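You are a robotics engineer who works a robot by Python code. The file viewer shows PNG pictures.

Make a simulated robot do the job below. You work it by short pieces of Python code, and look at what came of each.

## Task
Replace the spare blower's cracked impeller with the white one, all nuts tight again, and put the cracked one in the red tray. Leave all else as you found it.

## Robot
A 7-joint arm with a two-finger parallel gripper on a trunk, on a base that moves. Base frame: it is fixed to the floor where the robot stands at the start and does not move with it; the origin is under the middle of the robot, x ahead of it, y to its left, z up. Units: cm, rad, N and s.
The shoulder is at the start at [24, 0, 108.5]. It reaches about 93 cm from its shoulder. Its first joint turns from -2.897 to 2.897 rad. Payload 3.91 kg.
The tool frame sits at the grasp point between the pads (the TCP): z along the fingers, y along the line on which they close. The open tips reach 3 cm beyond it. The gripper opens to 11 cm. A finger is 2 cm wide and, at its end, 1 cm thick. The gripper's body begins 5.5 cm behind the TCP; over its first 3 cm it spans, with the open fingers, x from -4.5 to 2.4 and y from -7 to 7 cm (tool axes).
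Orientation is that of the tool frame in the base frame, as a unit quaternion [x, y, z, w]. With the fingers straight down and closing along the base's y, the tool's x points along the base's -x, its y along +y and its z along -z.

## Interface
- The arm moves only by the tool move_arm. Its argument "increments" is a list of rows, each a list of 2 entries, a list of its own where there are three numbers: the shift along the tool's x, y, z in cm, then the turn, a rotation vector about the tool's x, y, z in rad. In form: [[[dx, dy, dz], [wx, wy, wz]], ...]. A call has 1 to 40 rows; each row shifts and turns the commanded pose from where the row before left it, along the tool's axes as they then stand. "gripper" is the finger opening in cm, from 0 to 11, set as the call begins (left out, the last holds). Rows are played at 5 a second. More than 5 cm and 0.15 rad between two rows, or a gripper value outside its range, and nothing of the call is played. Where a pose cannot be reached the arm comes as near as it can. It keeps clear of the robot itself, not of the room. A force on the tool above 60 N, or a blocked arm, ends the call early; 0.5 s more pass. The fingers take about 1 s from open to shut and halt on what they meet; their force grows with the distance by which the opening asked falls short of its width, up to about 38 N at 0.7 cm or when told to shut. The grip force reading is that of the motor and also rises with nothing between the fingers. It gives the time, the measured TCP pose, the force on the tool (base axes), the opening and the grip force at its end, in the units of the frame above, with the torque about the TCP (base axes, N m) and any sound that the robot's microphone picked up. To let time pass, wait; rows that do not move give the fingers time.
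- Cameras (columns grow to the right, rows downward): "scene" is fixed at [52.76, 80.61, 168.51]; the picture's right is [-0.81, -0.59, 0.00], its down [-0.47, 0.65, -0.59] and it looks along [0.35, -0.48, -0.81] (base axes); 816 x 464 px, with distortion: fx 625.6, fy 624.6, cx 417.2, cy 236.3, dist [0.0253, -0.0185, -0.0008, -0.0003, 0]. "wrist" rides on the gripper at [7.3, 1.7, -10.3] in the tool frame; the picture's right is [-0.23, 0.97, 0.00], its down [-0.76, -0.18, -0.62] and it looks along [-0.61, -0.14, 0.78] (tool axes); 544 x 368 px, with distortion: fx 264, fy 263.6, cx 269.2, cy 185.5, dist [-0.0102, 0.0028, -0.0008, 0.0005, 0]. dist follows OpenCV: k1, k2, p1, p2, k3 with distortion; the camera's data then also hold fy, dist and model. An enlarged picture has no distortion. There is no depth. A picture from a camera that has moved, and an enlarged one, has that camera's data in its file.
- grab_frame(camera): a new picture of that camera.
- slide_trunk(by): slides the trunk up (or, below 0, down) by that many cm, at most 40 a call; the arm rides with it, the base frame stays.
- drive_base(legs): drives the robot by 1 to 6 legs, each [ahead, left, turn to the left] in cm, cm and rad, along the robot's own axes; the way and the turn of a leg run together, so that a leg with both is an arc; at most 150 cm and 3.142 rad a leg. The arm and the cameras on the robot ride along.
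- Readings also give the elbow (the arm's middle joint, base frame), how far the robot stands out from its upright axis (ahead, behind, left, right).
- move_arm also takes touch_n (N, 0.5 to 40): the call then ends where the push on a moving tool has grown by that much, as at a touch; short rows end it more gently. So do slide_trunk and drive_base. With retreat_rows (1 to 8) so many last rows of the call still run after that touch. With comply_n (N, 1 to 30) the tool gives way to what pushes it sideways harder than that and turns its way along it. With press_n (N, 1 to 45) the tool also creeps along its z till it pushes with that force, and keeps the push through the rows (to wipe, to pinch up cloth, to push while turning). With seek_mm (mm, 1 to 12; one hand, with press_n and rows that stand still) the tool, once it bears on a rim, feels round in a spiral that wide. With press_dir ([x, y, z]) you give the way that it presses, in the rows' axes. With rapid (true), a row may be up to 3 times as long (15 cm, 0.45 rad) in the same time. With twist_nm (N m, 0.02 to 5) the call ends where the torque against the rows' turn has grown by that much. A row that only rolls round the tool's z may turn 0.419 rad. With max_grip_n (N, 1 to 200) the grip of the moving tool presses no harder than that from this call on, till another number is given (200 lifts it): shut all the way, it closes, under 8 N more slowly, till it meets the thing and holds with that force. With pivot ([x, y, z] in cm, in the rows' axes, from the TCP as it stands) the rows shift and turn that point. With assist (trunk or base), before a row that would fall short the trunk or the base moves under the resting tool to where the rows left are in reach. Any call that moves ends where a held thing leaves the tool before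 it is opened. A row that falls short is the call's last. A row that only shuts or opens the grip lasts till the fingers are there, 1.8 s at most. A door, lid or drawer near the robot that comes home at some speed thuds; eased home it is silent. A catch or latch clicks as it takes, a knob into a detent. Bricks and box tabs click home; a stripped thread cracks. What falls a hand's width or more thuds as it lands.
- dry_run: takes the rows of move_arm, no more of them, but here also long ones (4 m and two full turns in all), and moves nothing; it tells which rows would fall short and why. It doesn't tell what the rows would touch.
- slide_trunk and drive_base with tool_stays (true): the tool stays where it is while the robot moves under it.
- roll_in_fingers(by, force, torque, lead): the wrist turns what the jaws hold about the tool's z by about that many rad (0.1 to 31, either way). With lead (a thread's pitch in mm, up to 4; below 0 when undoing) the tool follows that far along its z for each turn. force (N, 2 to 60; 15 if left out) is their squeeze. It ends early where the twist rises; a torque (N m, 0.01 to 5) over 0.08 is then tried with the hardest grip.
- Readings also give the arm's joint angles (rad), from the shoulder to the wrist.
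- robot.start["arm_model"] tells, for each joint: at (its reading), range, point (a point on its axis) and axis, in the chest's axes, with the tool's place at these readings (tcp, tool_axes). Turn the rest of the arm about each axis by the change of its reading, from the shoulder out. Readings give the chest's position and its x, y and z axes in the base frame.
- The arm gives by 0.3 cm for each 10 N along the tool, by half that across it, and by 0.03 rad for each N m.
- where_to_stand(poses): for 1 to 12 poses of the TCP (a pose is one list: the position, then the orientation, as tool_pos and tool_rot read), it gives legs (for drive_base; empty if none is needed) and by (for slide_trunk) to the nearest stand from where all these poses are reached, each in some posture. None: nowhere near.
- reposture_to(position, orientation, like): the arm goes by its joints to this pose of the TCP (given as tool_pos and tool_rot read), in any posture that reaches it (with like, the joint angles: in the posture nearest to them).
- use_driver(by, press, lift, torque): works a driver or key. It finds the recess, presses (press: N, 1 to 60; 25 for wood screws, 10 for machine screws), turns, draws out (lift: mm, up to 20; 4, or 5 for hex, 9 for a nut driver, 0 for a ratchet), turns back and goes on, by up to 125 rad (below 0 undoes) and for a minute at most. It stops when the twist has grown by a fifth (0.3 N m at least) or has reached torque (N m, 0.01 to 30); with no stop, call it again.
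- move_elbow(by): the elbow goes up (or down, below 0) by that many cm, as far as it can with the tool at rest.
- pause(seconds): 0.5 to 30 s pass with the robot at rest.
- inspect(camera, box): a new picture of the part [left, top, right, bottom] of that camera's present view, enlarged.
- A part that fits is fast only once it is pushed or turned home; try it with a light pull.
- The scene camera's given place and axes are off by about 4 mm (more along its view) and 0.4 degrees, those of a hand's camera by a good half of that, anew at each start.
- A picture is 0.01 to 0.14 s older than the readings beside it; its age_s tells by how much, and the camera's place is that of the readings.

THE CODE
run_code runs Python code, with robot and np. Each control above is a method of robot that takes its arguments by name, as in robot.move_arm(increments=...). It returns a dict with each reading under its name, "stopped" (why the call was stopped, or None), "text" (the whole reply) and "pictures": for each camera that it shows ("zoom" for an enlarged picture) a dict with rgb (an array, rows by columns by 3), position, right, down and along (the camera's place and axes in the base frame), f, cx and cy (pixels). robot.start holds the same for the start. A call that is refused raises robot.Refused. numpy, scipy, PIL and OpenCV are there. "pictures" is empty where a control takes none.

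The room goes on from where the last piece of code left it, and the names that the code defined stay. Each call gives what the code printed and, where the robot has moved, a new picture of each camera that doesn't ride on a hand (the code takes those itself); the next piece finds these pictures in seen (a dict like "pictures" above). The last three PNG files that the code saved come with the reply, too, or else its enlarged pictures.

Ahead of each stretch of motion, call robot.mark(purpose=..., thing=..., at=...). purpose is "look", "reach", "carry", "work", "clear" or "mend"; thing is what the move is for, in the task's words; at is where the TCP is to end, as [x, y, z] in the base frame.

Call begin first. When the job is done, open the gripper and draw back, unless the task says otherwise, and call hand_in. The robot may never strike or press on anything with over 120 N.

Request:
begin()

```text
The code runs in /workdir/runs/start0.
time: 0.0
tool_pos: [47.79, 6.48, 114.4]
tool_rot: [0.0, 1.0, 0.0, 0.001]
wrist_force: [-0.1, 0.2, -1.0]
torque: [0.01, 0.03, 0.0]
gripper_width: 11.0
gripper_force: 0.0
joint angles: [0.96, 1.836, -0.784, 2.295, -0.81, 1.915, -1.557]
elbow: [45.61, -26.36, 120.23]
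trunk travel left (down, up): [-60.0, 8.2]
robot x, y, heading: [-0.13, -0.11, -0.0]
stands out: [54.2, 34.0, 34.0, 34.0]
chest position: [14.08, 0.02, 108.49]
chest axes: [[1.0, 0.0, 0.0], [0.0, 1.0, 0.0], [0.0, 0.0, 1.0]]
at 0 s; pictures: scene
```

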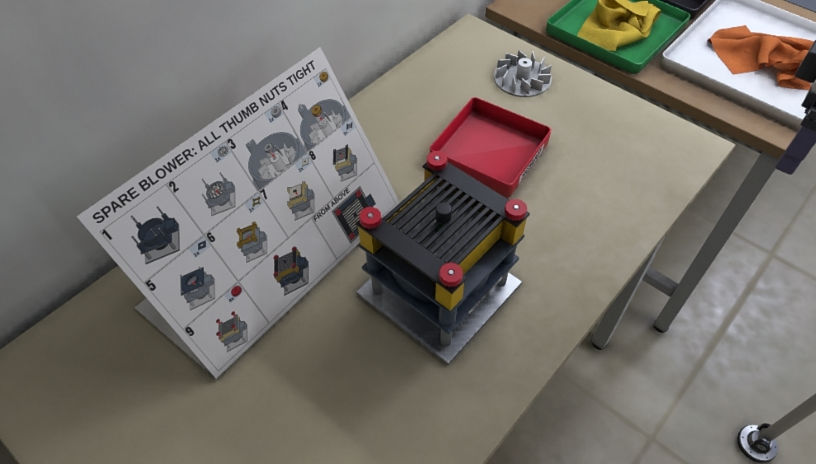

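```python
from PIL import Image
print(robot.start.keys())
print(robot.start['arm_model'])
def save(p,name):
    Image.fromarray(p['rgb']).save(name)
r=robot.inspect(camera='scene',box=[70,40,410,380]); save(r['pictures']['zoom'],'a.png'); print(r['text'])
r=robot.inspect(camera='scene',box=[340,130,560,370]); save(r['pictures']['zoom'],'b.png')
r=robot.grab_frame(camera='wrist'); save(r['pictures']['wrist'],'c.png'); print(r['text'])
```

```text
dict_keys(['stopped', 'text', 'time', 'tool_pos', 'tool_rot', 'wrist_force', 'torque', 'gripper_width', 'gripper_force', 'joint angles', 'elbow', 'trunk travel left (down, up)', 'robot x, y, heading', 'stands out', 'chest position', 'chest axes', 'pictures', 'arm_model'])
{'at': [0.95993, 1.83678, -0.78313, 2.29458, -0.81053, 1.91532, -1.55701], 'range': [[-2.86234, 2.86234], [-1.15192, 2.16421], [-2.56563, 2.56563], [0.03491, 2.56563], [-2.86234, 2.86234], [-2.00713, 2.00713], [-3.00197, 3.00197]], 'point': [[10.0, 0.0, 10.0], [10.0, 0.0, 0.0], [15.98, -8.54, 2.84], [31.58, -26.49, 11.88], [33.99, -16.44, 18.07], [33.66, 6.6, 26.35], [33.67, 6.6, 19.35]], 'axis': [[0.0, 0.0, -1.0], [-0.8192, -0.5735, 0.0], [0.5533, -0.7904, 0.2629], [-0.687, -0.2546, 0.6806], [-0.0135, 0.941, 0.3383], [-0.9999, -0.0137, -0.0018], [0.0018, 0.0005, -1.0]], 'slides': [False, False, False, False, False, False, False], 'tcp': [33.7, 6.61, 5.85], 'tool_axes': [[-1.0, 0.0001, -0.0018], [0.0001, 1.0, 0.0005], [0.0018, 0.0005, -1.0]]}
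1.35 times; it has an f, cx and cy of its own
taken
at 0 s; pictures: a.png, b.png, c.png
```

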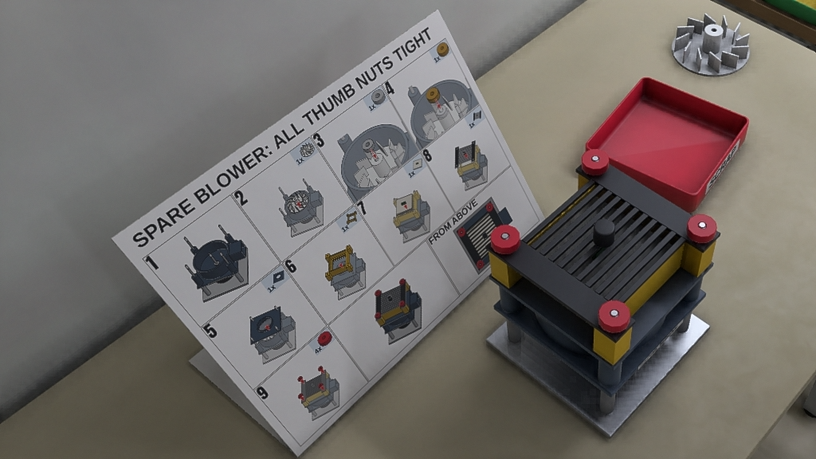

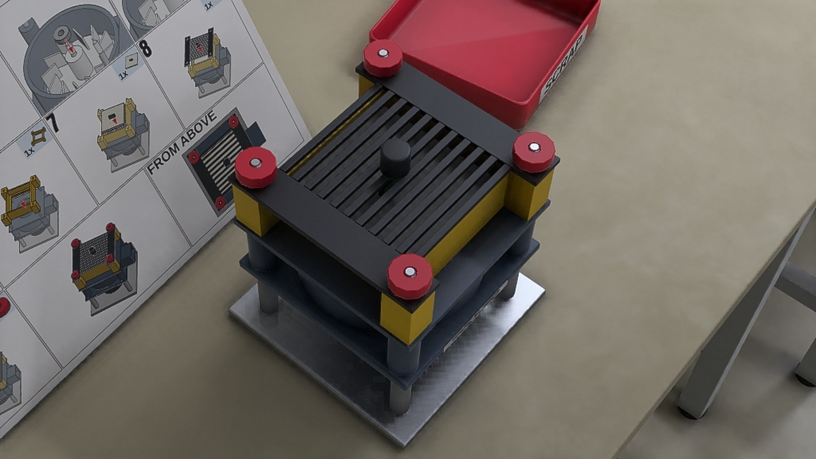

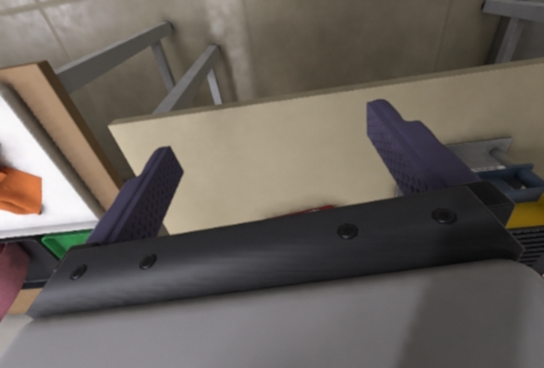

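```python
def zoom(cam,box,name):
    r=robot.inspect(camera=cam,box=box); p=r['pictures']['zoom']; save(p,name); return p
z=zoom('scene',[235,60,365,190],'a.png')
z=zoom('scene',[110,140,270,280],'b.png')
z=zoom('scene',[225,130,385,260],'c.png')
print({k:v for k,v in z.items() if k!='rgb'}, z['rgb'].shape)
```

```text
{'position': array([ 52.76,  80.61, 168.51]), 'right': array([-0.8105, -0.5858,  0.    ]), 'down': array([-0.4717,  0.6526, -0.593 ]), 'along': array([ 0.3474, -0.4806, -0.8052]), 'f': 2207.5, 'cx': 802.9, 'cy': 375.1, 'age_s': 0.029} (459, 816, 3)
at 0 s; pictures: a.png, b.png, c.png
```

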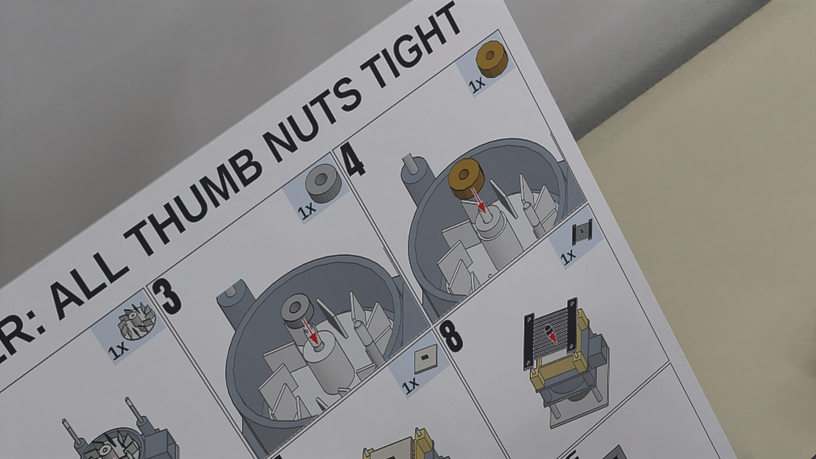

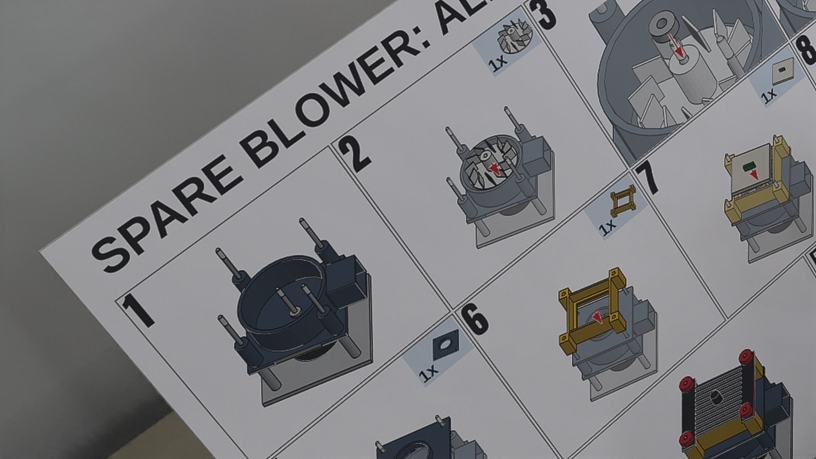

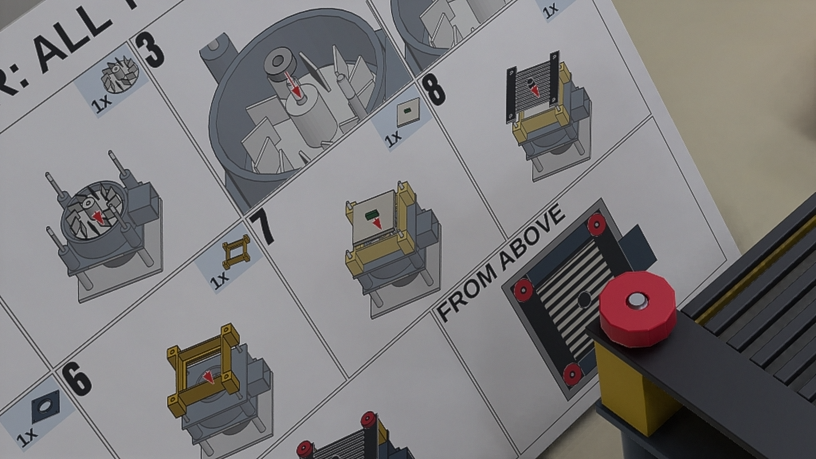

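```python
z=zoom('scene',[160,225,296,355],'a.png')
z=zoom('scene',[455,35,591,112],'b.png')
z=zoom('scene',[350,145,530,300],'c.png')
```

```text
at 0 s; pictures: a.png, b.png, c.png
```

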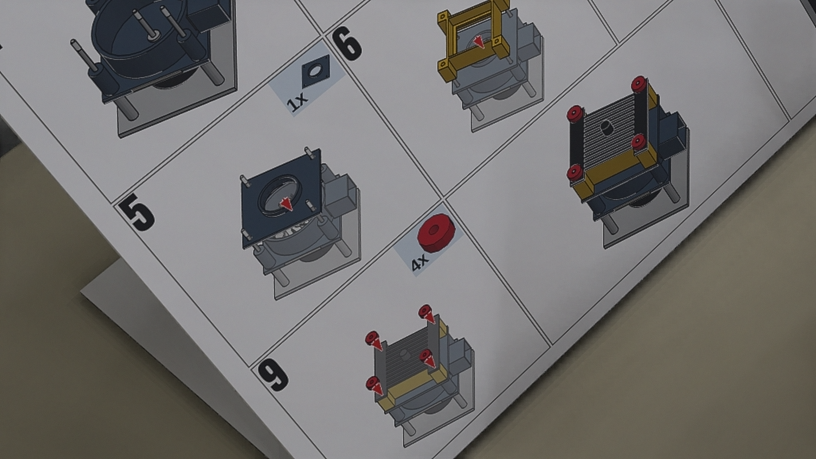

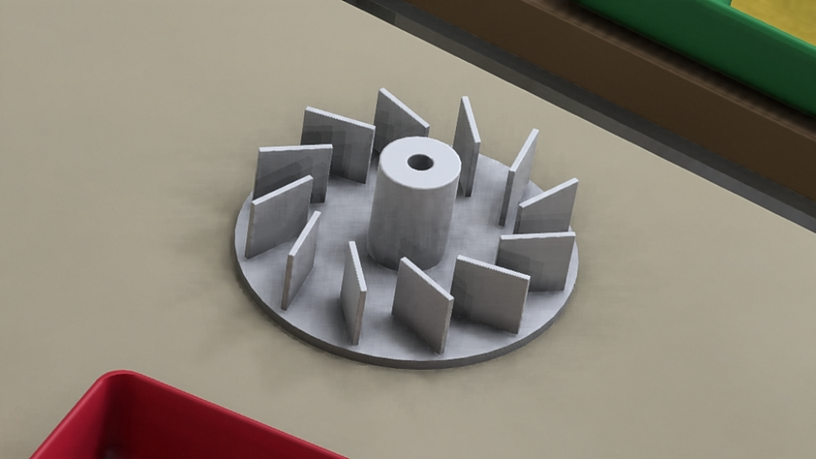

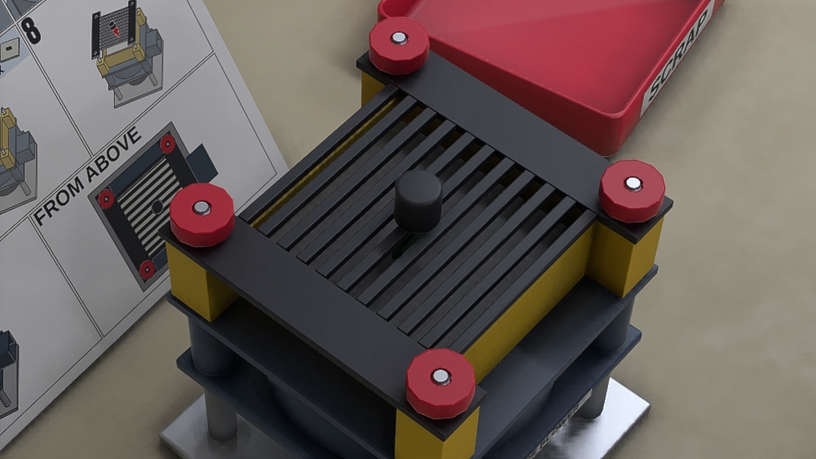

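```python
import cv2
from scipy.spatial.transform import Rotation as Rot
from scipy.optimize import least_squares
np.set_printoptions(precision=3,suppress=True)
S=robot.grab_frame(camera='scene')['pictures']['scene']
W0=robot.grab_frame(camera='wrist')['pictures']['wrist']
print({k:v for k,v in S.items() if k!='rgb'})
print({k:v for k,v in W0.items() if k!='rgb'})
def KD(p):
    K=np.array([[p['f'],0,p['cx']],[0,p.get('fy',p['f']),p['cy']],[0,0,1.]])
    return K,np.array(p.get('dist',[0,0,0,0,0]),float)
def CR(p):
    M=np.array([p['right'],p['down'],p['along']],float).T
    U,_,Vt=np.linalg.svd(M); return U@Vt
def ray(p,uv):
    K,D=KD(p)
    x=cv2.undistortPoints(np.array([[uv]],float),K,D)[0,0]
    d=CR(p)@np.array([x[0],x[1],1]); return np.array(p['position'],float),d/np.linalg.norm(d)
def atz(p,uv,z):
    o,d=ray(p,uv); return o+d*(z-o[2])/d[2]
def proj(p,X):
    K,D=KD(p); X=np.atleast_2d(np.array(X,float))
    c=(X-np.array(p['position']))@CR(p)
    return cv2.projectPoints(c,np.zeros(3),np.zeros(3),K,D)[0][:,0].squeeze()
def tri(*obs):
    A=np.zeros((3,3));b=np.zeros(3);rs=[]
    for p,uv in obs:
        o,d=ray(p,uv);M=np.eye(3)-np.outer(d,d);A+=M;b+=M@o;rs.append((o,M))
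    X=np.linalg.solve(A,b)
    return X,[round(float(np.linalg.norm(M@(X-o))),2) for o,M in rs]
print(tri((S,(735,143)),(W0,(109,123))))
zw=zoom('wrist',[420,110,544,280],'a.png')
zs=zoom('scene',[400,240,560,370],'b.png')
zt=zoom('scene',[420,80,580,210],'c.png')
```

```text
{'position': array([ 52.76,  80.61, 168.51]), 'right': array([-0.81 , -0.586,  0.   ]), 'down': array([-0.472,  0.653, -0.593]), 'along': array([ 0.347, -0.481, -0.805]), 'f': 625.6, 'cx': 417.2, 'cy': 236.3, 'fy': 624.6, 'dist': array([ 0.025, -0.018, -0.001, -0.   ,  0.   ]), 'model': 'radial', 'age_s': 0.029}
{'position': array([ 40.31,   8.41, 124.61]), 'right': array([ 0.227,  0.974, -0.001]), 'down': array([ 0.761, -0.177,  0.625]), 'along': array([ 0.608, -0.142, -0.781]), 'f': 264.0, 'cx': 269.2, 'cy': 185.5, 'fy': 263.6, 'dist': array([-0.01 ,  0.003, -0.001,  0.001,  0.   ]), 'model': 'radial', 'age_s': 0.019}
(array([ 53.449, -22.695,  83.361]), [0.34, 0.34])
at 0 s; pictures: a.png, b.png, c.png
```

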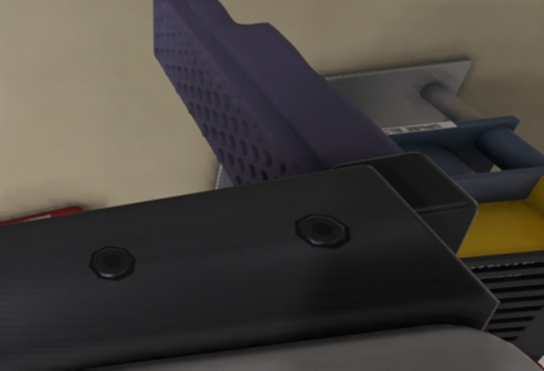

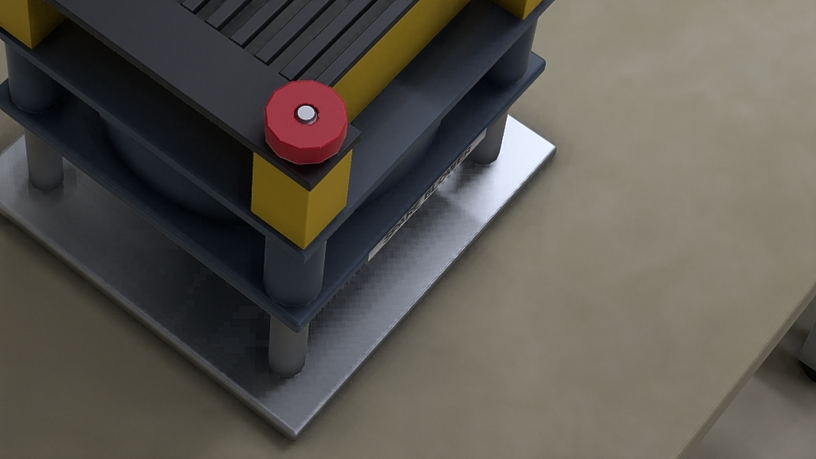

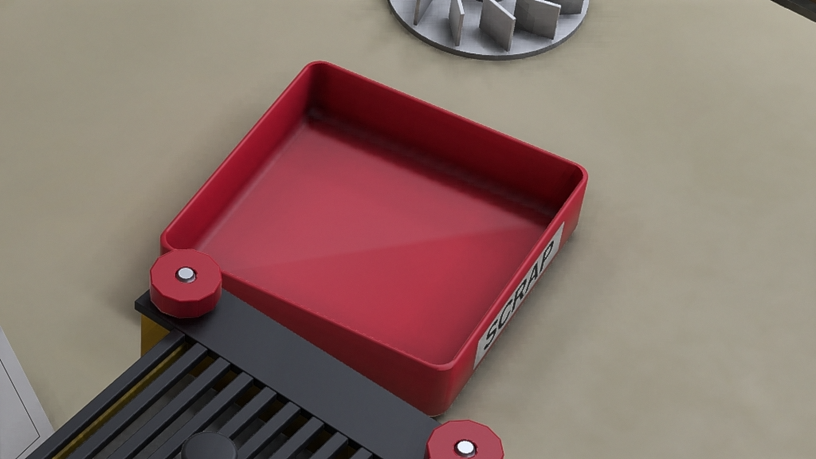

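```python
print('base corner',tri((zs,(293,436)),(zw,(471,61))))
print('housing corner',tri((zs,(298,327)),(zw,(519,119))))
print('cover corner',tri((zs,(305,259)),(zw,(543,166))))
for T in [83.4]:
    for n,uv in dict(tc1=(735,143),tc2=(470,14),tfront=(486,463),tback=(0,348),tleft=(0,420),imp=(522.5,77),card1=(217,379),card2=(136,309),card3=(398,203),base1=(448,364),base2=(521,285),base3=(356,291)).items():
        print(n,atz(S,uv,T))
for Z in [97,98,99,100,101]:
    P=[atz(S,uv,Z) for uv in [(450.5,272.5),(516.3,206.7),(437.3,158.3),(370.3,215.5)]]
    print(Z,P,[round(np.linalg.norm(P[i]-P[(i+1)%4]),2) for i in range(4)],np.mean(P,0))
for uv in [(318,62),(586,168),(447,368),(163,240)]: print(atz(zt,uv,87))
```

```text
base corner (array([72.462, 45.682, 82.444]), [0.03, 0.03])
housing corner (array([73.291, 44.552, 89.461]), [0.08, 0.08])
cover corner (array([73.971, 43.596, 93.449]), [0.23, 0.23])
tc1 [ 53.69  -23.029  83.4  ]
tc2 [116.621 -28.289  83.4  ]
tfront [60.073 54.862 83.4  ]
tback [127.496  82.754  83.4  ]
tleft [117.614  89.09   83.4  ]
imp [ 95.842 -16.278  83.4  ]
card1 [97.87  67.478 83.4  ]
card2 [116.564  66.701  83.4  ]
card3 [96.48  25.886 83.4  ]
base1 [72.156 46.058 83.4  ]
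base2 [70.375 27.943 83.4  ]
base3 [91.022 44.25  83.4  ]
97 [array([76.345, 40.241, 97.   ]), array([74.973, 25.01 , 97.   ]), array([89.944, 23.804, 97.   ]), array([91.345, 38.875, 97.   ])] [np.float64(15.29), np.float64(15.02), np.float64(15.14), np.float64(15.06)] [83.152 31.983 97.   ]
98 [array([76.015, 40.806, 98.   ]), array([74.663, 25.788, 98.   ]), array([89.424, 24.598, 98.   ]), array([90.806, 39.458, 98.   ])] [np.float64(15.08), np.float64(14.81), np.float64(14.92), np.float64(14.85)] [82.727 32.663 98.   ]
99 [array([75.685, 41.37 , 99.   ]), array([74.352, 26.565, 99.   ]), array([88.904, 25.393, 99.   ]), array([90.266, 40.042, 99.   ])] [np.float64(14.86), np.float64(14.6), np.float64(14.71), np.float64(14.64)] [82.302 33.343 99.   ]
100 [array([ 75.355,  41.935, 100.   ]), array([ 74.041,  27.343, 100.   ]), array([ 88.384,  26.187, 100.   ]), array([ 89.727,  40.626, 100.   ])] [np.float64(14.65), np.float64(14.39), np.float64(14.5), np.float64(14.43)] [ 81.877  34.023 100.   ]
101 [array([ 75.026,  42.499, 101.   ]), array([ 73.731,  28.12 , 101.   ]), array([ 87.864,  26.982, 101.   ]), array([ 89.187,  41.209, 101.   ])] [np.float64(14.44), np.float64(14.18), np.float64(14.29), np.float64(14.22)] [ 81.452  34.703 101.   ]
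[98.462 -1.504 87.   ]
[82.569 -2.791 87.   ]
[81.346 13.479 87.   ]
[97.566 14.518 87.   ]
at 0 s; pictures: none, as the robot has not moved
```

```python
AM=robot.start['arm_model']
q0=np.array(AM['at']);PT=np.array(AM['point']);AX=np.array(AM['axis']);RG=np.array(AM['range'])
def fk(q):
    R=np.eye(3);t=np.zeros(3);pts=[]
    for i in range(7):
        pts.append(R@PT[i]+t)
        Ri=Rot.from_rotvec(AX[i]/np.linalg.norm(AX[i])*(q[i]-q0[i])).as_matrix()
        t=R@(PT[i]-Ri@PT[i])+t; R=R@Ri
    return R@np.array(AM['tcp'])+t, R@np.array(AM['tool_axes']).T, np.array(pts)
def Rdown(yaw): return Rot.from_euler('z',yaw).as_matrix()@np.diag([-1.,1,-1])
def ik(P,R,chest,qi=q0):
    def f(q):
        p,Rr,_=fk(q)
        return np.r_[p+chest-P,30*Rot.from_matrix(Rr@R.T).as_rotvec(),0.02*(q-qi)]
    s=least_squares(f,np.clip(qi,RG[:,0]+.06,RG[:,1]-.06),bounds=(RG[:,0]+.05,RG[:,1]-.05))
    return s.x,np.linalg.norm(s.fun[:6]),fk(s.x)[2][3]+chest
pts=[(73.5,29.5,105),(88.5,42,105),(81,36,116),(81,36,96),(96,-16.5,88),(90,6,92),(68,8,86),(67,-12,86),(78,60,87),(66,20,86)]
for ch in [(31,15,108.5),(29,16,114)]:
    print(ch)
    for P in pts:
        q,e,el=ik(np.array(P),Rdown(0),np.array(ch)); print(P,q,round(e,2),el)
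for z in [105,110,115,120]:
    print(z,atz(S,(78,216),z),atz(S,(320,47),z))
for uv in [(486,463),(400,463),(300,463),(200,463)]: print(atz(S,uv,82.5))
```

```text
(31, 15, 108.5)
(73.5, 29.5, 105) [ 0.713  1.771 -1.17   2.184 -1.17   1.77  -1.589] 0.0 [ 69.597  -5.45  117.019]
(88.5, 42, 105) [ 0.262  1.785 -1.357  1.513 -1.364  1.792 -1.845] 0.0 [ 75.716   9.269 116.897]
(81, 36, 116) [ 0.448  1.945 -1.151  1.687 -1.124  1.912 -1.743] 0.0 [ 72.124   3.628 123.01 ]
(81, 36, 96) [ 0.503  1.653 -1.415  1.963 -1.434  1.682 -1.667] 0.0 [ 74.075   0.778 112.012]
(96, -16.5, 88) [ 1.151  1.592 -1.6    1.294 -1.571  1.537 -2.952] 2.13 [ 58.901 -16.427 109.176]
(90, 6, 92) [ 1.086  1.577 -1.474  1.812 -1.542  1.664 -2.414] 0.0 [ 60.892 -15.208 109.063]
(68, 8, 86) [ 1.409  2.114 -1.857  2.516 -1.425  0.98  -2.164] 0.76 [ 49.382 -15.375 126.266]
(67, -12, 86) [ 1.928  1.554 -1.622  2.246 -1.616  1.542 -2.822] 0.0 [ 31.728 -19.957 107.704]
(78, 60, 87) [-0.15   1.536 -1.558  1.465 -1.606  1.579 -1.527] 0.0 [ 76.048  23.878 107.315]
(66, 20, 86) [ 0.954  2.114 -1.864  2.516 -1.388  0.989 -1.734] 2.74 [ 61.875  -8.619 126.247]
(29, 16, 114)
(73.5, 29.5, 105) [ 0.741  1.682 -1.289  2.205 -1.312  1.728 -1.641] 0.0 [ 67.597  -5.588 118.968]
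(88.5, 42, 105) [ 0.284  1.706 -1.419  1.519 -1.442  1.728 -1.887] 0.0 [ 74.147   9.358 119.398]
(81, 36, 116) [ 0.48   1.855 -1.216  1.746 -1.216  1.854 -1.773] 0.0 [ 70.876   3.135 125.268]
(81, 36, 96) [ 0.524  1.575 -1.509  1.938 -1.544  1.627 -1.727] 0.0 [ 71.934   1.042 114.385]
(96, -16.5, 88) [ 1.097  1.569 -1.722  1.215 -1.571  1.407 -2.952] 3.27 [ 58.534 -14.441 113.416]
(90, 6, 92) [ 1.061  1.533 -1.577  1.733 -1.609  1.571 -2.469] 0.0 [ 59.64  -13.676 112.621]
(68, 8, 86) [ 1.488  1.554 -1.825  2.451 -1.779  1.423 -2.161] 0.0 [ 45.368 -19.578 112.507]
(67, -12, 86) [ 1.854  1.571 -1.784  2.155 -1.69   1.394 -2.829] 0.0 [ 32.266 -19.534 113.256]
(78, 60, 87) [-0.13   1.456 -1.607  1.423 -1.679  1.519 -1.584] 0.0 [ 73.996  24.118 109.762]
(66, 20, 86) [ 1.113  1.52  -1.835  2.516 -1.807  1.461 -1.719] 0.49 [ 57.928 -14.705 111.268]
105 [117.319  65.592 105.   ] [115.174  21.07  105.   ]
110 [112.237  66.774 110.   ] [110.261  25.757 110.   ]
115 [107.154  67.956 115.   ] [105.347  30.445 115.   ]
120 [102.071  69.139 120.   ] [100.433  35.132 120.   ]
[60.15 54.59 82.5 ]
[69.52  61.366 82.5  ]
[80.421 69.22  82.5  ]
[91.304 77.035 82.5  ]
at 0 s; pictures: none, as the robot has not moved
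```

```python
LOG=[]
def show(r):
    global last
    last=r; LOG.append({k:v for k,v in r.items() if k!='pictures'})
    R=Rot.from_quat(r['tool_rot']).as_matrix()
    yaw=np.arctan2(-R[1,0],-R[0,0])
    print('t',r['time'],'pos',r['tool_pos'],'yaw %.3f'%yaw,'zax',R[:,2],'F',r['wrist_force'],'T',r['torque'],'w',r['gripper_width'],'gf',r['gripper_force'],'| stopped:',r['stopped'])
    print('   q',r['joint angles'],'chest',r['chest position'])
    std=('time:','tool_pos','tool_rot','wrist_force','torque:','gripper_','joint angles','elbow:','trunk travel','robot x','stands out','chest ')
    ex=[l for l in r['text'].split('\n') if not l.startswith(std)]
    if ex: print('   TXT',ex)
    return r
robot.mark(purpose='reach',thing='red thumb nuts of the spare blower',at=[62.8,22.5,114.4])
r=show(robot.drive_base(legs=[[15,16,0]]))
print(r['text'])
W1=robot.grab_frame(camera='wrist')['pictures']['wrist']; save(W1,'a.png')
```

```text
t 2.2 pos [62.82, 22.68, 114.41] yaw -0.000 zax [ 0.002  0.    -1.   ] F [-0.7, 0.5, -0.4] T [0.04, -0.02, 0.01] w 11.0 gf 0.1 | stopped: None
   q [0.96, 1.836, -0.784, 2.295, -0.81, 1.915, -1.557] chest [29.13, 16.18, 108.5]
time: 2.2
tool_pos: [62.82, 22.68, 114.41]
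tool_rot: [0.0, 1.0, 0.0, 0.001]
wrist_force: [-0.7, 0.5, -0.4]
torque: [0.04, -0.02, 0.01]
gripper_width: 11.0
gripper_force: 0.1
joint angles: [0.96, 1.836, -0.784, 2.295, -0.81, 1.915, -1.557]
elbow: [60.44, -10.14, 120.56]
trunk travel left (down, up): [-60.0, 8.2]
robot x, y, heading: [15.01, 16.2, -0.002]
stands out: [54.2, 34.0, 34.0, 34.0]
chest position: [29.13, 16.18, 108.5]
chest axes: [[1.0, 0.0002, -0.0001], [-0.0002, 1.0, -0.0002], [0.0001, 0.0002, 1.0]]
at 2 s; pictures: scene, a.png
```

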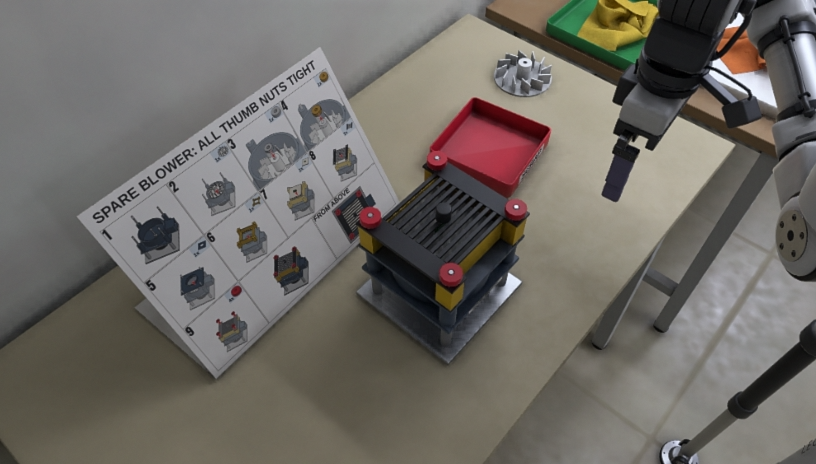

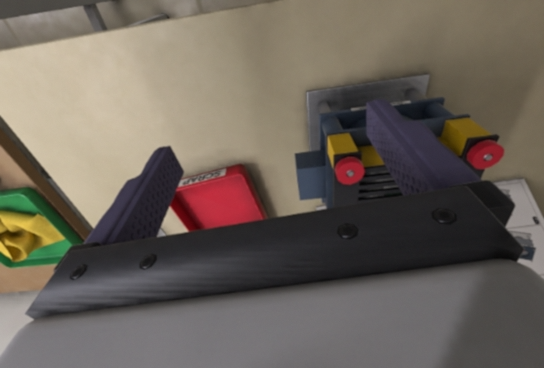

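```python
zw1=zoom('wrist',[290,110,400,190],'a.png')
zw2=zoom('wrist',[420,100,530,180],'b.png')
zs1=zoom('scene',[400,195,536,295],'c.png')
```

```text
at 2 s; pictures: a.png, b.png, c.png
```

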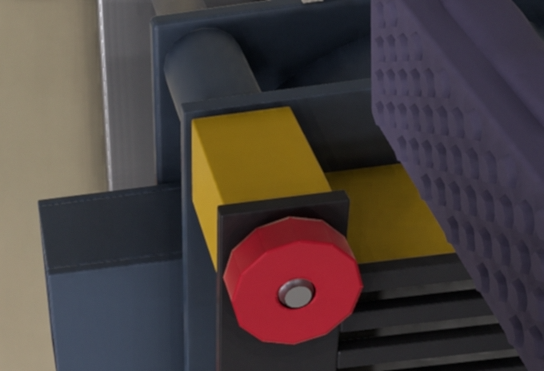

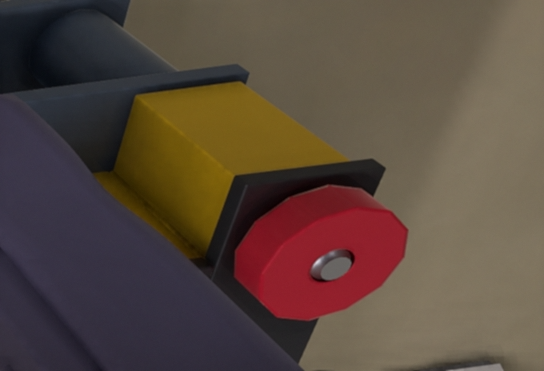

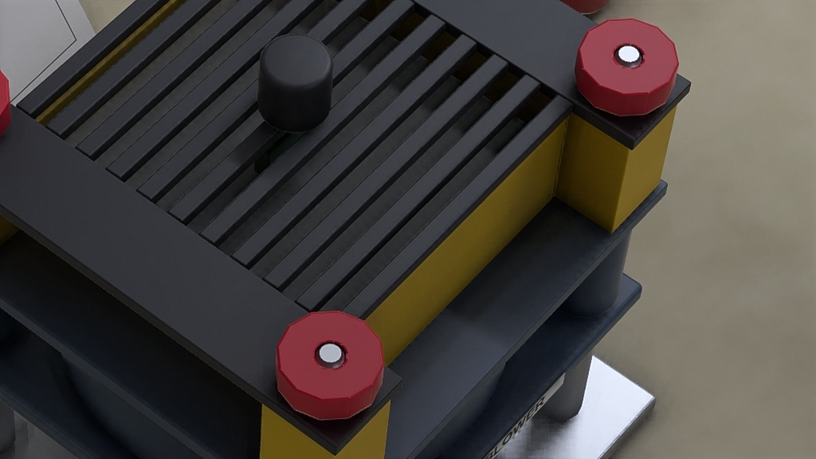

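```python
A,e=tri((zs1,(629,53.5)),(zw1,(298,296)));print('stud A (near right)',A,e)
B,e=tri((zs1,(330.5,353)),(zw2,(336,267)));print('stud B (near left)',B,e, np.linalg.norm(A-B))
print('grille corner A',tri((zs1,(690,83)),(zw1,(218,214))))
print('grille corner A2',tri((zs1,(632,141)),(zw1,(349,199))))
print('grille corner B',tri((zs1,(335,449)),(zw2,(384,168))))
print('frame bottom corner A',tri((zs1,(613,232)),(zw1,(291,107))))
print('cover corner A',tri((zs1,(667,183)),(zw1,(184,110))))
print('base',tri((zs1,(656,399)),(W1,(306,91))), tri((zs,(293,434)),(W1,(429.5,74))))
# nut size
for z in [A[2]-0.2]:
    print([atz(zs1,uv,z) for uv in [(575,62),(679,55)]],[atz(zw1,uv,z) for uv in [(230,300),(361,283)]])
for uv in [(437.3,158.3),(370.3,215.5)]: print(atz(S,uv,(A[2]+B[2])/2))
print('outlet',[atz(zw1,uv,93) for uv in [(47,272),(180,257)]])
```

```text
stud A (near right) [ 73.348  29.047 102.171] [0.03, 0.03]
stud B (near left) [ 74.695  42.899 101.888] [0.03, 0.03] 13.920367934184604
grille corner A (array([ 71.796,  27.683, 100.561]), [0.0, 0.0])
grille corner A2 (array([ 72.084,  30.628, 100.558]), [0.01, 0.01])
grille corner B (array([ 73.403,  44.516, 100.28 ]), [0.03, 0.03])
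frame bottom corner A (array([72.18 , 30.461, 95.702]), [0.04, 0.04])
cover corner A (array([71.765, 27.744, 95.56 ]), [0.0, 0.0])
base (array([70.719, 26.859, 82.676]), [0.05, 0.05]) (array([72.532, 45.609, 82.487]), [0.0, 0.0])
[array([ 74.575,  30.093, 101.971]), array([ 72.198,  28.043, 101.971])] [array([ 73.234,  27.576, 101.971]), array([ 73.425,  30.499, 101.971])]
[ 87.329  27.799 102.029]
[ 88.632  41.81  102.029]
outlet [array([77.88 , 23.302, 93.   ]), array([78.258, 27.429, 93.   ])]
at 2 s; pictures: none, as the robot has not moved
```

```python
def cur():
    return np.array(last['tool_pos'],float),Rot.from_quat(last['tool_rot']).as_matrix()
def cyaw():
    R=cur()[1]; return float(np.arctan2(-R[1,0],-R[0,0]))
def polypath(pts,rad):
    pts=[np.array(p,float) for p in pts]; out=[pts[0]]
    for i in range(1,len(pts)-1):
        a,b,c=pts[i-1],pts[i],pts[i+1]
        la,lc=np.linalg.norm(a-b),np.linalg.norm(c-b)
        rr=rad[i-1] if hasattr(rad,'__len__') else rad
        ra=min(rr,la*(0.5 if i>1 else 0.9)); rc=min(rr,lc*(0.5 if i<len(pts)-2 else 0.9))
        if la<1e-6 or lc<1e-6: continue
        s=b+(a-b)/la*ra; e=b+(c-b)/lc*rc
        for t in np.linspace(0,1,12): out.append((1-t)**2*s+2*t*(1-t)*b+t*t*e)
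    out.append(pts[-1]); return np.array(out)
def plan(wps,yaw=None,R=None,step=3.5,rad=3,rstep=0.13,turn=(0,1),nmin=1,start=None):
    p0,R0=cur() if start is None else start
    if R is None: R=Rdown(cyaw() if yaw is None else yaw)
    wps=np.atleast_2d(np.array(wps,float))
    P=polypath([p0]+list(wps),rad)
    s=np.r_[0,np.cumsum(np.linalg.norm(np.diff(P,axis=0),axis=1))]; L=s[-1]
    rv=Rot.from_matrix(R0.T@R).as_rotvec()
    n=max(nmin,1)
    while True:
        k=np.arange(n)+0.5
        ramp=min(3,n/2)
        v=np.minimum(1,np.minimum((k+0.25)/ramp,(n-k+0.25)/ramp)); u=np.r_[0,np.cumsum(v)]/v.sum()
        w=np.clip((u-turn[0])/(turn[1]-turn[0]),0,1)
        if (np.diff(u).max()*L<=step and np.diff(w).max()*np.linalg.norm(rv)<=rstep): break
        n+=1
    rows=[];pp,Rp=p0,R0
    for ui,wi in zip(u[1:],w[1:]):
        p=np.array([np.interp(ui*L,s,P[:,j]) for j in range(3)]); Rn=R0@Rot.from_rotvec(rv*wi).as_matrix()
        rows.append([(Rp.T@(p-pp)).round(4).tolist(),Rot.from_matrix(Rp.T@Rn).as_rotvec().round(5).tolist()])
        pp,Rp=p,Rn
    return rows
ZERO=[[0,0,0],[0,0,0]]
def go(wps,yaw=None,R=None,step=3.5,rad=3,rstep=0.13,turn=(0,1),nmin=1,still=0,**kw):
    rows=plan(wps,yaw,R,step,rad,rstep,turn,nmin)+[ZERO]*still
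    assert len(rows)<=40,len(rows)
    return show(robot.move_arm(increments=rows,**kw))
def grip(w,n=1,**kw): return show(robot.move_arm(increments=[ZERO]*n,gripper=w,**kw))
def wpic(name=None):
    p=robot.grab_frame(camera='wrist')['pictures']['wrist']; p['tcp']=cur()
    if name: save(p,name)
    return p
def zat(cam,X,half,name):
    p=robot.grab_frame(camera=cam)['pictures'][cam]
    u,v=proj(p,X); H,Wd=p['rgb'].shape[:2]; hh=half*H/Wd
    u=np.clip(u,half,Wd-half); v=np.clip(v,hh,H-hh)
    z=zoom(cam,[int(u-half),int(v-hh),int(u+half),int(v+hh)],name); z['tcp']=cur(); return z
for z in (zw1,zw2,W1): z['tcp']=cur()
robot.mark(purpose='reach',thing='near right red thumb nut',at=[73.35,29.05,107.5])
r=go([[73.35,29.05,107.5]],yaw=-0.09,gripper=5.0)
W2=wpic('a.png'); zw3=zat('wrist',A,55,'b.png'); zs2=zat('scene',A+[0,0,2],68,'c.png')
print(proj(zw3,A))
```

```text
t 4.1 pos [73.4, 28.92, 107.41] yaw -0.088 zax [ 0.002  0.002 -1.   ] F [-0.2, -0.5, 0.5] T [-0.01, 0.02, 0.04] w 4.98 gf 0.0 | stopped: None
   q [0.785, 1.871, -1.168, 2.119, -1.101, 1.735, -1.618] chest [29.14, 16.19, 108.49]
   TXT ["joints allow a turn about the tool's z of: [4.712, -1.396]"]
[276.193 187.48 ]
at 4 s; pictures: scene, a.png, b.png, c.png
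```

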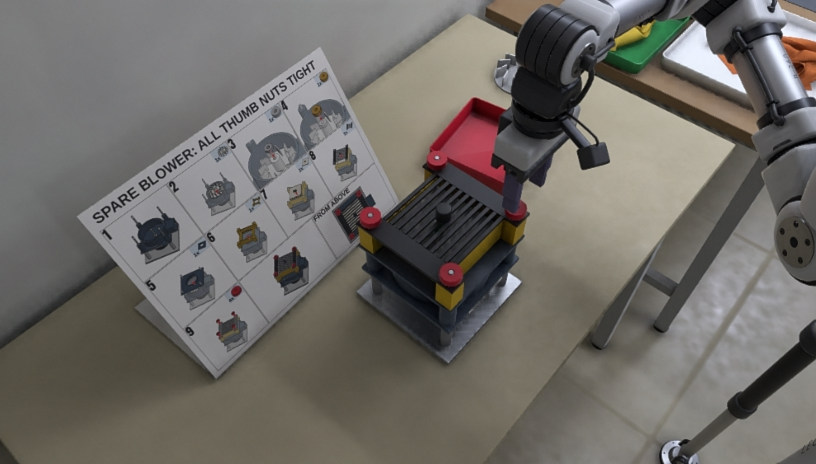

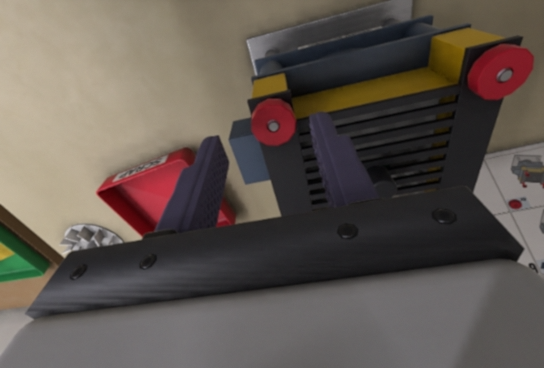

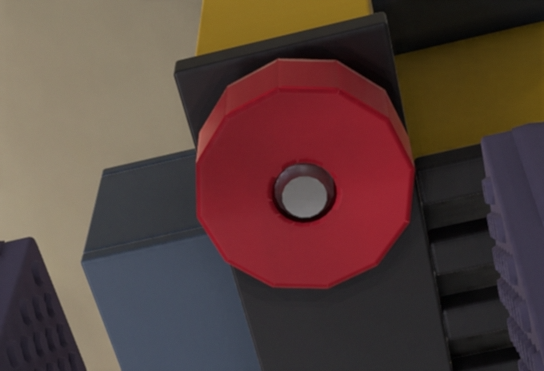

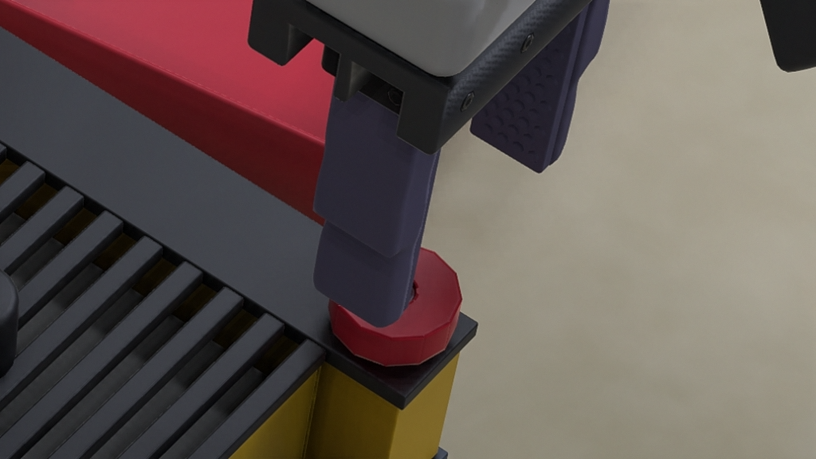

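```python
zf1=zoom('wrist',[165,120,257,182],'a.png')
zf2=zoom('wrist',[280,100,372,162],'b.png')
zw4=zoom('wrist',[452,30,544,110],'c.png')
for z in (zf1,zf2,zw4): z['tcp']=cur()
R0=cur()[1];p0=cur()[0]
print('cam in tool',R0.T@(W2['position']-p0)); print(R0.T@CR(W2))
def t2w(X,tcp): return tcp[0]+np.array(X)@tcp[1].T
for s,z in ((-1,zf1),(1,zf2)):
    print(proj(z,t2w([[1,s*2.49,3],[-1,s*2.49,3],[1,s*3.49,3]],cur())))
print(proj(zw4,B))
print(proj(zs2,t2w([[1,2.49,3],[1,3.49,3],[-1,3.49,3]],cur())))
```

```text
cam in tool [  7.32    1.853 -10.32 ]
[[-0.227 -0.761 -0.607]
 [ 0.974 -0.179 -0.14 ]
 [-0.002 -0.623  0.782]]
[[319.733 105.57 ]
 [386.061 274.455]
 [221.441 126.787]]
[[158.984 111.593]
 [187.427 297.275]
 [269.465  87.745]]
[344.682 203.319]
[[383.45  307.422]
 [357.101 333.919]
 [284.622 287.985]]
at 4 s; pictures: a.png, b.png, c.png
```

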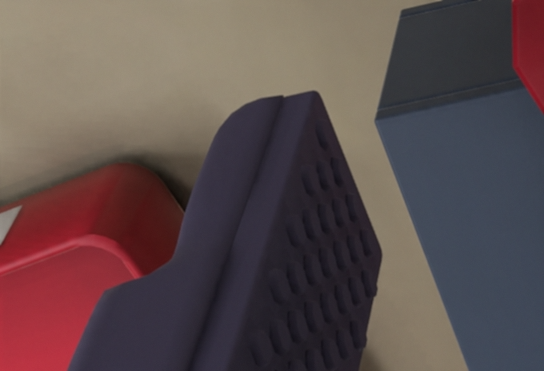

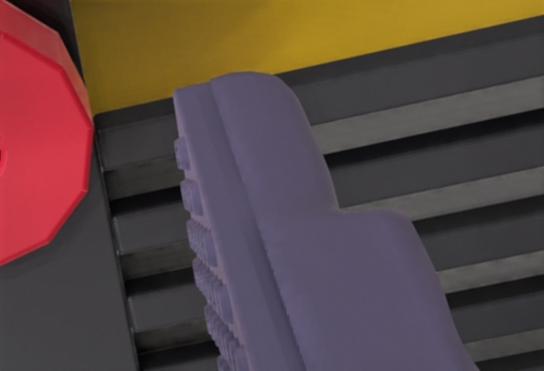

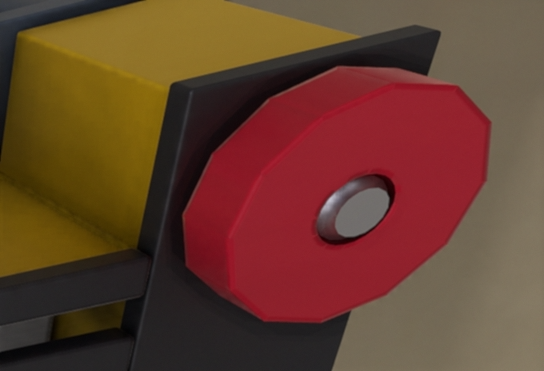

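```python
CAMT=np.array([7.3,1.7,-10.3])
for Wp,rd in ((W0,robot.start),(W1,LOG[0]),(W2,LOG[1])):
    R=Rot.from_quat(rd['tool_rot']).as_matrix()
    p,Rf,_=fk(np.array(rd['joint angles'])); Rc=np.array(rd['chest axes']).T
    print('tool',np.array(rd['tool_pos']),'fromcam',Wp['position']-R@CAMT,'fk',Rc@p+rd['chest position'])
    print((R.T@CR(Wp)).round(4).tolist(), Rot.from_matrix(R.T@Rc@Rf).as_rotvec())
for i in range(3):
    r=robot.grab_frame(camera='wrist'); p=r['pictures']['wrist']; print(repr(p['position'].tolist()),p['right'].tolist(),p['age_s'],[k for k in r])
print(last['tool_rot'],last['joint angles'])
```

```text
tool [ 47.79   6.48 114.4 ] fromcam [ 47.631   6.71  114.325] fk [ 47.769   6.627 114.305]
[[-0.2269, -0.7618, -0.6068], [0.9739, -0.1768, -0.1423], [0.0011, -0.6232, 0.782]] [-0.001  0.002 -0.   ]
tool [ 62.82  22.68 114.41] fromcam [ 62.831  22.74  114.225] fk [ 62.819  22.795 114.31 ]
[[-0.2269, -0.7621, -0.6064], [0.9739, -0.1774, -0.1415], [0.0003, -0.6227, 0.7824]] [-0.     0.002 -0.   ]
tool [ 73.4   28.92 107.41] fromcam [ 73.394  29.074 107.43 ] fk [ 73.365  29.002 107.498]
[[-0.2271, -0.7613, -0.6073], [0.9739, -0.179, -0.1397], [-0.0023, -0.6232, 0.7821]] [ 0.     0.001 -0.   ]
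[66.25, 31.39, 117.72] [0.3118, 0.9502, 0.0048] 0.041 ['stopped', 'text', 'taken', 'pictures']
[66.25, 31.39, 117.72] [0.3118, 0.9502, 0.0048] 0.041 ['stopped', 'text', 'taken', 'pictures']
[66.25, 31.39, 117.72] [0.3118, 0.9502, 0.0048] 0.041 ['stopped', 'text', 'taken', 'pictures']
[0.044, 0.999, 0.001, 0.001] [0.785, 1.871, -1.168, 2.119, -1.101, 1.735, -1.618]
at 4 s; pictures: none, as the robot has not moved
```

```python
az=np.arctan2(0.2269,0.9739)
CAMR=np.array([[-0.2269,0.9739,0],[-0.7617,-0.1775,-0.6232],[-0.6069,-0.1414,0.7821]]).T
U,_,Vt=np.linalg.svd(CAMR);CAMR=U@Vt
def fused(rd,Wp=None):
    R=Rot.from_quat(rd['tool_rot']); p,Rf,_=fk(np.array(rd['joint angles']))
    U,_,Vt=np.linalg.svd(Rf);Rf=U@Vt
    Ps=[np.array(rd['tool_pos']),p+np.array(rd['chest position'])]; Rs=[R,Rot.from_matrix(Rf)]
    if Wp is not None:
        Rw=CR(Wp)@CAMR.T; Rs.append(Rot.from_matrix(Rw)); Ps.append(Wp['position']-Rw@CAMT)
    Rm=Rot.from_quat([x.as_quat() for x in Rs]).mean().as_matrix()
    return np.mean(Ps,0),Rm
POSE={0:fused(robot.start,W0),1:fused(LOG[0],W1),2:fused(LOG[1],W2)}
for p in (W0,zw): p['k']=0
for p in (W1,zw1,zw2): p['k']=1
for p in (W2,zw3,zw4,zf1,zf2): p['k']=2
Spos=np.array(zs1['position']);SR=CR(zs1)
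cal=np.zeros(12)
def fix(p,c=None,dp=None):
    c=cal if c is None else c
    o=dict(p)
    if 'k' in p:
        P,R=POSE[p['k']]
        if dp is not None and p['k'] in dp: d=dp[p['k']]; P=P+d[:3]; R=Rot.from_rotvec(d[3:]).as_matrix()@R
        o['position']=P+R@(CAMT+c[:3]); M=R@Rot.from_rotvec(c[3:6]).as_matrix()@CAMR
    else:
        o['position']=Spos+c[6:9]; M=Rot.from_rotvec(c[9:12]).as_matrix()@SR
    o['right'],o['down'],o['along']=M.T
    return o
OBS=[('A',zs1,(629,53.5),1.5),('A',zw1,(298,296),1.5),('A',zw3,(305,197),1.5),
('B',zs1,(330.5,353),1.5),('B',zw2,(336,267),1.5),('B',zw4,(362,212),1.5),
('gA',zs1,(690,83),2.5),('gA',zw1,(218,214),2.5),('gA',zw3,(175,73),2.5),
('gA2',zs1,(632,141),2.5),('gA2',zw1,(349,199),2.5),('gA2',zw3,(387,23),2.5),
('gB',zs1,(335,449),2.5),('gB',zw2,(384,168),2.5),('gB',zw4,(440,32),2.5),
('b1',zs1,(656,399),4),('b1',W1,(306,91),1),('b1',W2,(247,41),1),
('b2',zs,(293,434),4),('b2',W1,(429.5,74),1),('b2',zw,(471,61),3),
('o1',zw1,(47,272),2.5),('o1',zw3,(82,261),2.5),('o1',zf1,(375,121),2.5),
('o2',zw1,(39,201),2.5),('o2',zw3,(104,170),2.5),('o2',zf1,(401,10),2.5),
('tc',S,(735,143),1),('tc',W0,(109,123),1)]
# finger corner obs: (pic, pose k, opening, sx, sy, uv, sigma)
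FOBS=[(zf1,2,4.98,1,-1,(317,91),3),(zf1,2,4.98,-1,-1,(381,253),4),(zf2,2,4.98,1,1,(174,91),3),
(W1,1,11,1,-1,(170,147),1),(W1,1,11,-1,-1,(184,172),1),(W1,1,11,1,1,(367,103),1),(W1,1,11,-1,1,(367.3,133.5),1),
(zs2,2,4.98,1,1,(411,303),10)]
PTS={}
def bundle(verbose=True,extra=None):
    global cal,fing,DP
    names=sorted({o[0] for o in OBS}); ks=sorted({o[1]['k'] for o in OBS if 'k' in o[1]}|{o[1] for o in FOBS})
    for n in names:
        if n not in PTS: PTS[n]=tri(*[(fix(o[1]),o[2]) for o in OBS if o[0]==n])[0]
    x0=np.r_[cal,1,0.05,3,np.zeros(6*len(ks)),np.concatenate([PTS[n] for n in names])]
    def un(x):
        return x[:12],x[12:15],{k:x[15+6*i:21+6*i] for i,k in enumerate(ks)},{n:x[15+6*len(ks)+3*i:][:3] for i,n in enumerate(names)}
    def f(x):
        c,fg,dp,pt=un(x); res=[]
        for n,p,uv,s in OBS: res+=list((proj(fix(p,c,dp),pt[n])-uv)/s)
        for p,k,w,sx,sy,uv,s in FOBS:
            P,R=POSE[k];P=P+dp[k][:3];R=Rot.from_rotvec(dp[k][3:]).as_matrix()@R
            res+=list((proj(fix(p,c,dp),P+R@[sx*fg[0],sy*(w/2+fg[1]),fg[2]])-uv)/s)
        res+=list(c[:3]/.2)+list(c[3:6]/.004)+list(c[6:9]/.4)+list(c[9:]/.007)+list((fg-[1,.05,3])/[.1,.1,.15])
        for k in ks: res+=list(dp[k][:3]/.05)+list(dp[k][3:]/.001)
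        if extra: res+=extra(pt)
        return np.array(res)
    s=least_squares(f,x0,loss='soft_l1',f_scale=2,x_scale='jac'); c,fing,DP,pt=un(s.x); cal=c.copy(); PTS.update(pt)
    sd=np.sqrt(np.diag(np.linalg.inv(s.jac.T@s.jac)))
    if verbose:
        print('cal',cal,'\nsd',sd[:12],'fing',fing,'rms',np.sqrt(np.mean(s.fun**2)),'max',np.abs(s.fun).max(),np.abs(s.fun).argmax()//2)
        for n in names: print(n,pt[n],un(sd)[3][n])
bundle()
print(POSE[2][0])
```

```text
cal [-0.137  0.113 -0.061 -0.    -0.001  0.003  0.174 -0.017  0.04   0.007
 -0.004  0.001] 
sd [0.074 0.053 0.14  0.003 0.003 0.003 0.315 0.35  0.35  0.004 0.004 0.004] fing [0.945 0.082 3.04 ] rms 0.3559139889596127 max 1.157526012859904 32
A [ 73.987  29.267 101.717] [0.102 0.053 0.189]
B [ 75.221  43.299 101.688] [0.104 0.089 0.182]
b1 [71.497 26.984 81.634] [0.157 0.144 0.431]
b2 [73.114 46.059 82.068] [0.184 0.163 0.343]
gA [ 72.435  27.886 100.015] [0.104 0.062 0.214]
gA2 [ 72.675  30.884 100.098] [0.103 0.059 0.208]
gB [ 73.905  44.935 100.093] [0.106 0.1   0.194]
o1 [77.658 23.38  93.784] [0.164 0.103 0.307]
o2 [77.493 23.493 89.834] [0.171 0.11  0.355]
tc [ 54.238 -24.321  81.039] [0.281 0.737 0.862]
[ 73.389  29.005 107.446]
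at 4 s; pictures: none, as the robot has not moved
```

```python
nk=[3]
def snap(name=None):
    """wrist picture with a fused pose"""
    global FP
    p=robot.grab_frame(camera='wrist')['pictures']['wrist']
    k=len(LOG); POSE[k]=fused(last,p); p['k']=k; FP=POSE[k]
    if name: save(p,name)
    return p
def cur():
    k=len(LOG)
    if k not in POSE: snap()
    return POSE[k]
def zat(cam,X,half,name):
    p=snap() if cam=='wrist' else robot.grab_frame(camera=cam)['pictures'][cam]
    u,v=proj(fix(p),X); H,Wd=p['rgb'].shape[:2]; hh=half*H/Wd
    u=np.clip(u,half,Wd-half); v=np.clip(v,hh,H-hh)
    z=zoom(cam,[int(u-half),int(v-hh),int(u+half),int(v+hh)],name)
    if cam=='wrist': z['k']=p['k']
    return z
robot.mark(purpose='reach',thing='near right red thumb nut',at=[73.97,29.27,103.6])
r=go([[73.97,29.27,105.5],[73.97,29.27,103.6]],yaw=-0.09,step=1.2,touch_n=8)
print(cur()[0])
W3=snap('a.png'); zw5=zat('wrist',PTS['A'],70,'b.png'); zs3=zat('scene',PTS['A'],68,'c.png')
print(proj(fix(zw5),PTS['A']))
```

```text
t 6.3 pos [73.88, 29.4, 103.6] yaw -0.092 zax [-0.002 -0.002 -1.   ] F [-0.3, 0.1, 0.3] T [-0.02, 0.02, -0.03] w 4.98 gf 0.2 | stopped: None
   q [0.77, 1.829, -1.255, 2.15, -1.178, 1.684, -1.604] chest [29.14, 16.19, 108.49]
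   TXT ["joints allow a turn about the tool's z of: [4.712, -1.396]"]
[ 73.967  29.413 103.555]
[274.048 188.532]
at 6 s; pictures: scene, a.png, b.png, c.png
```

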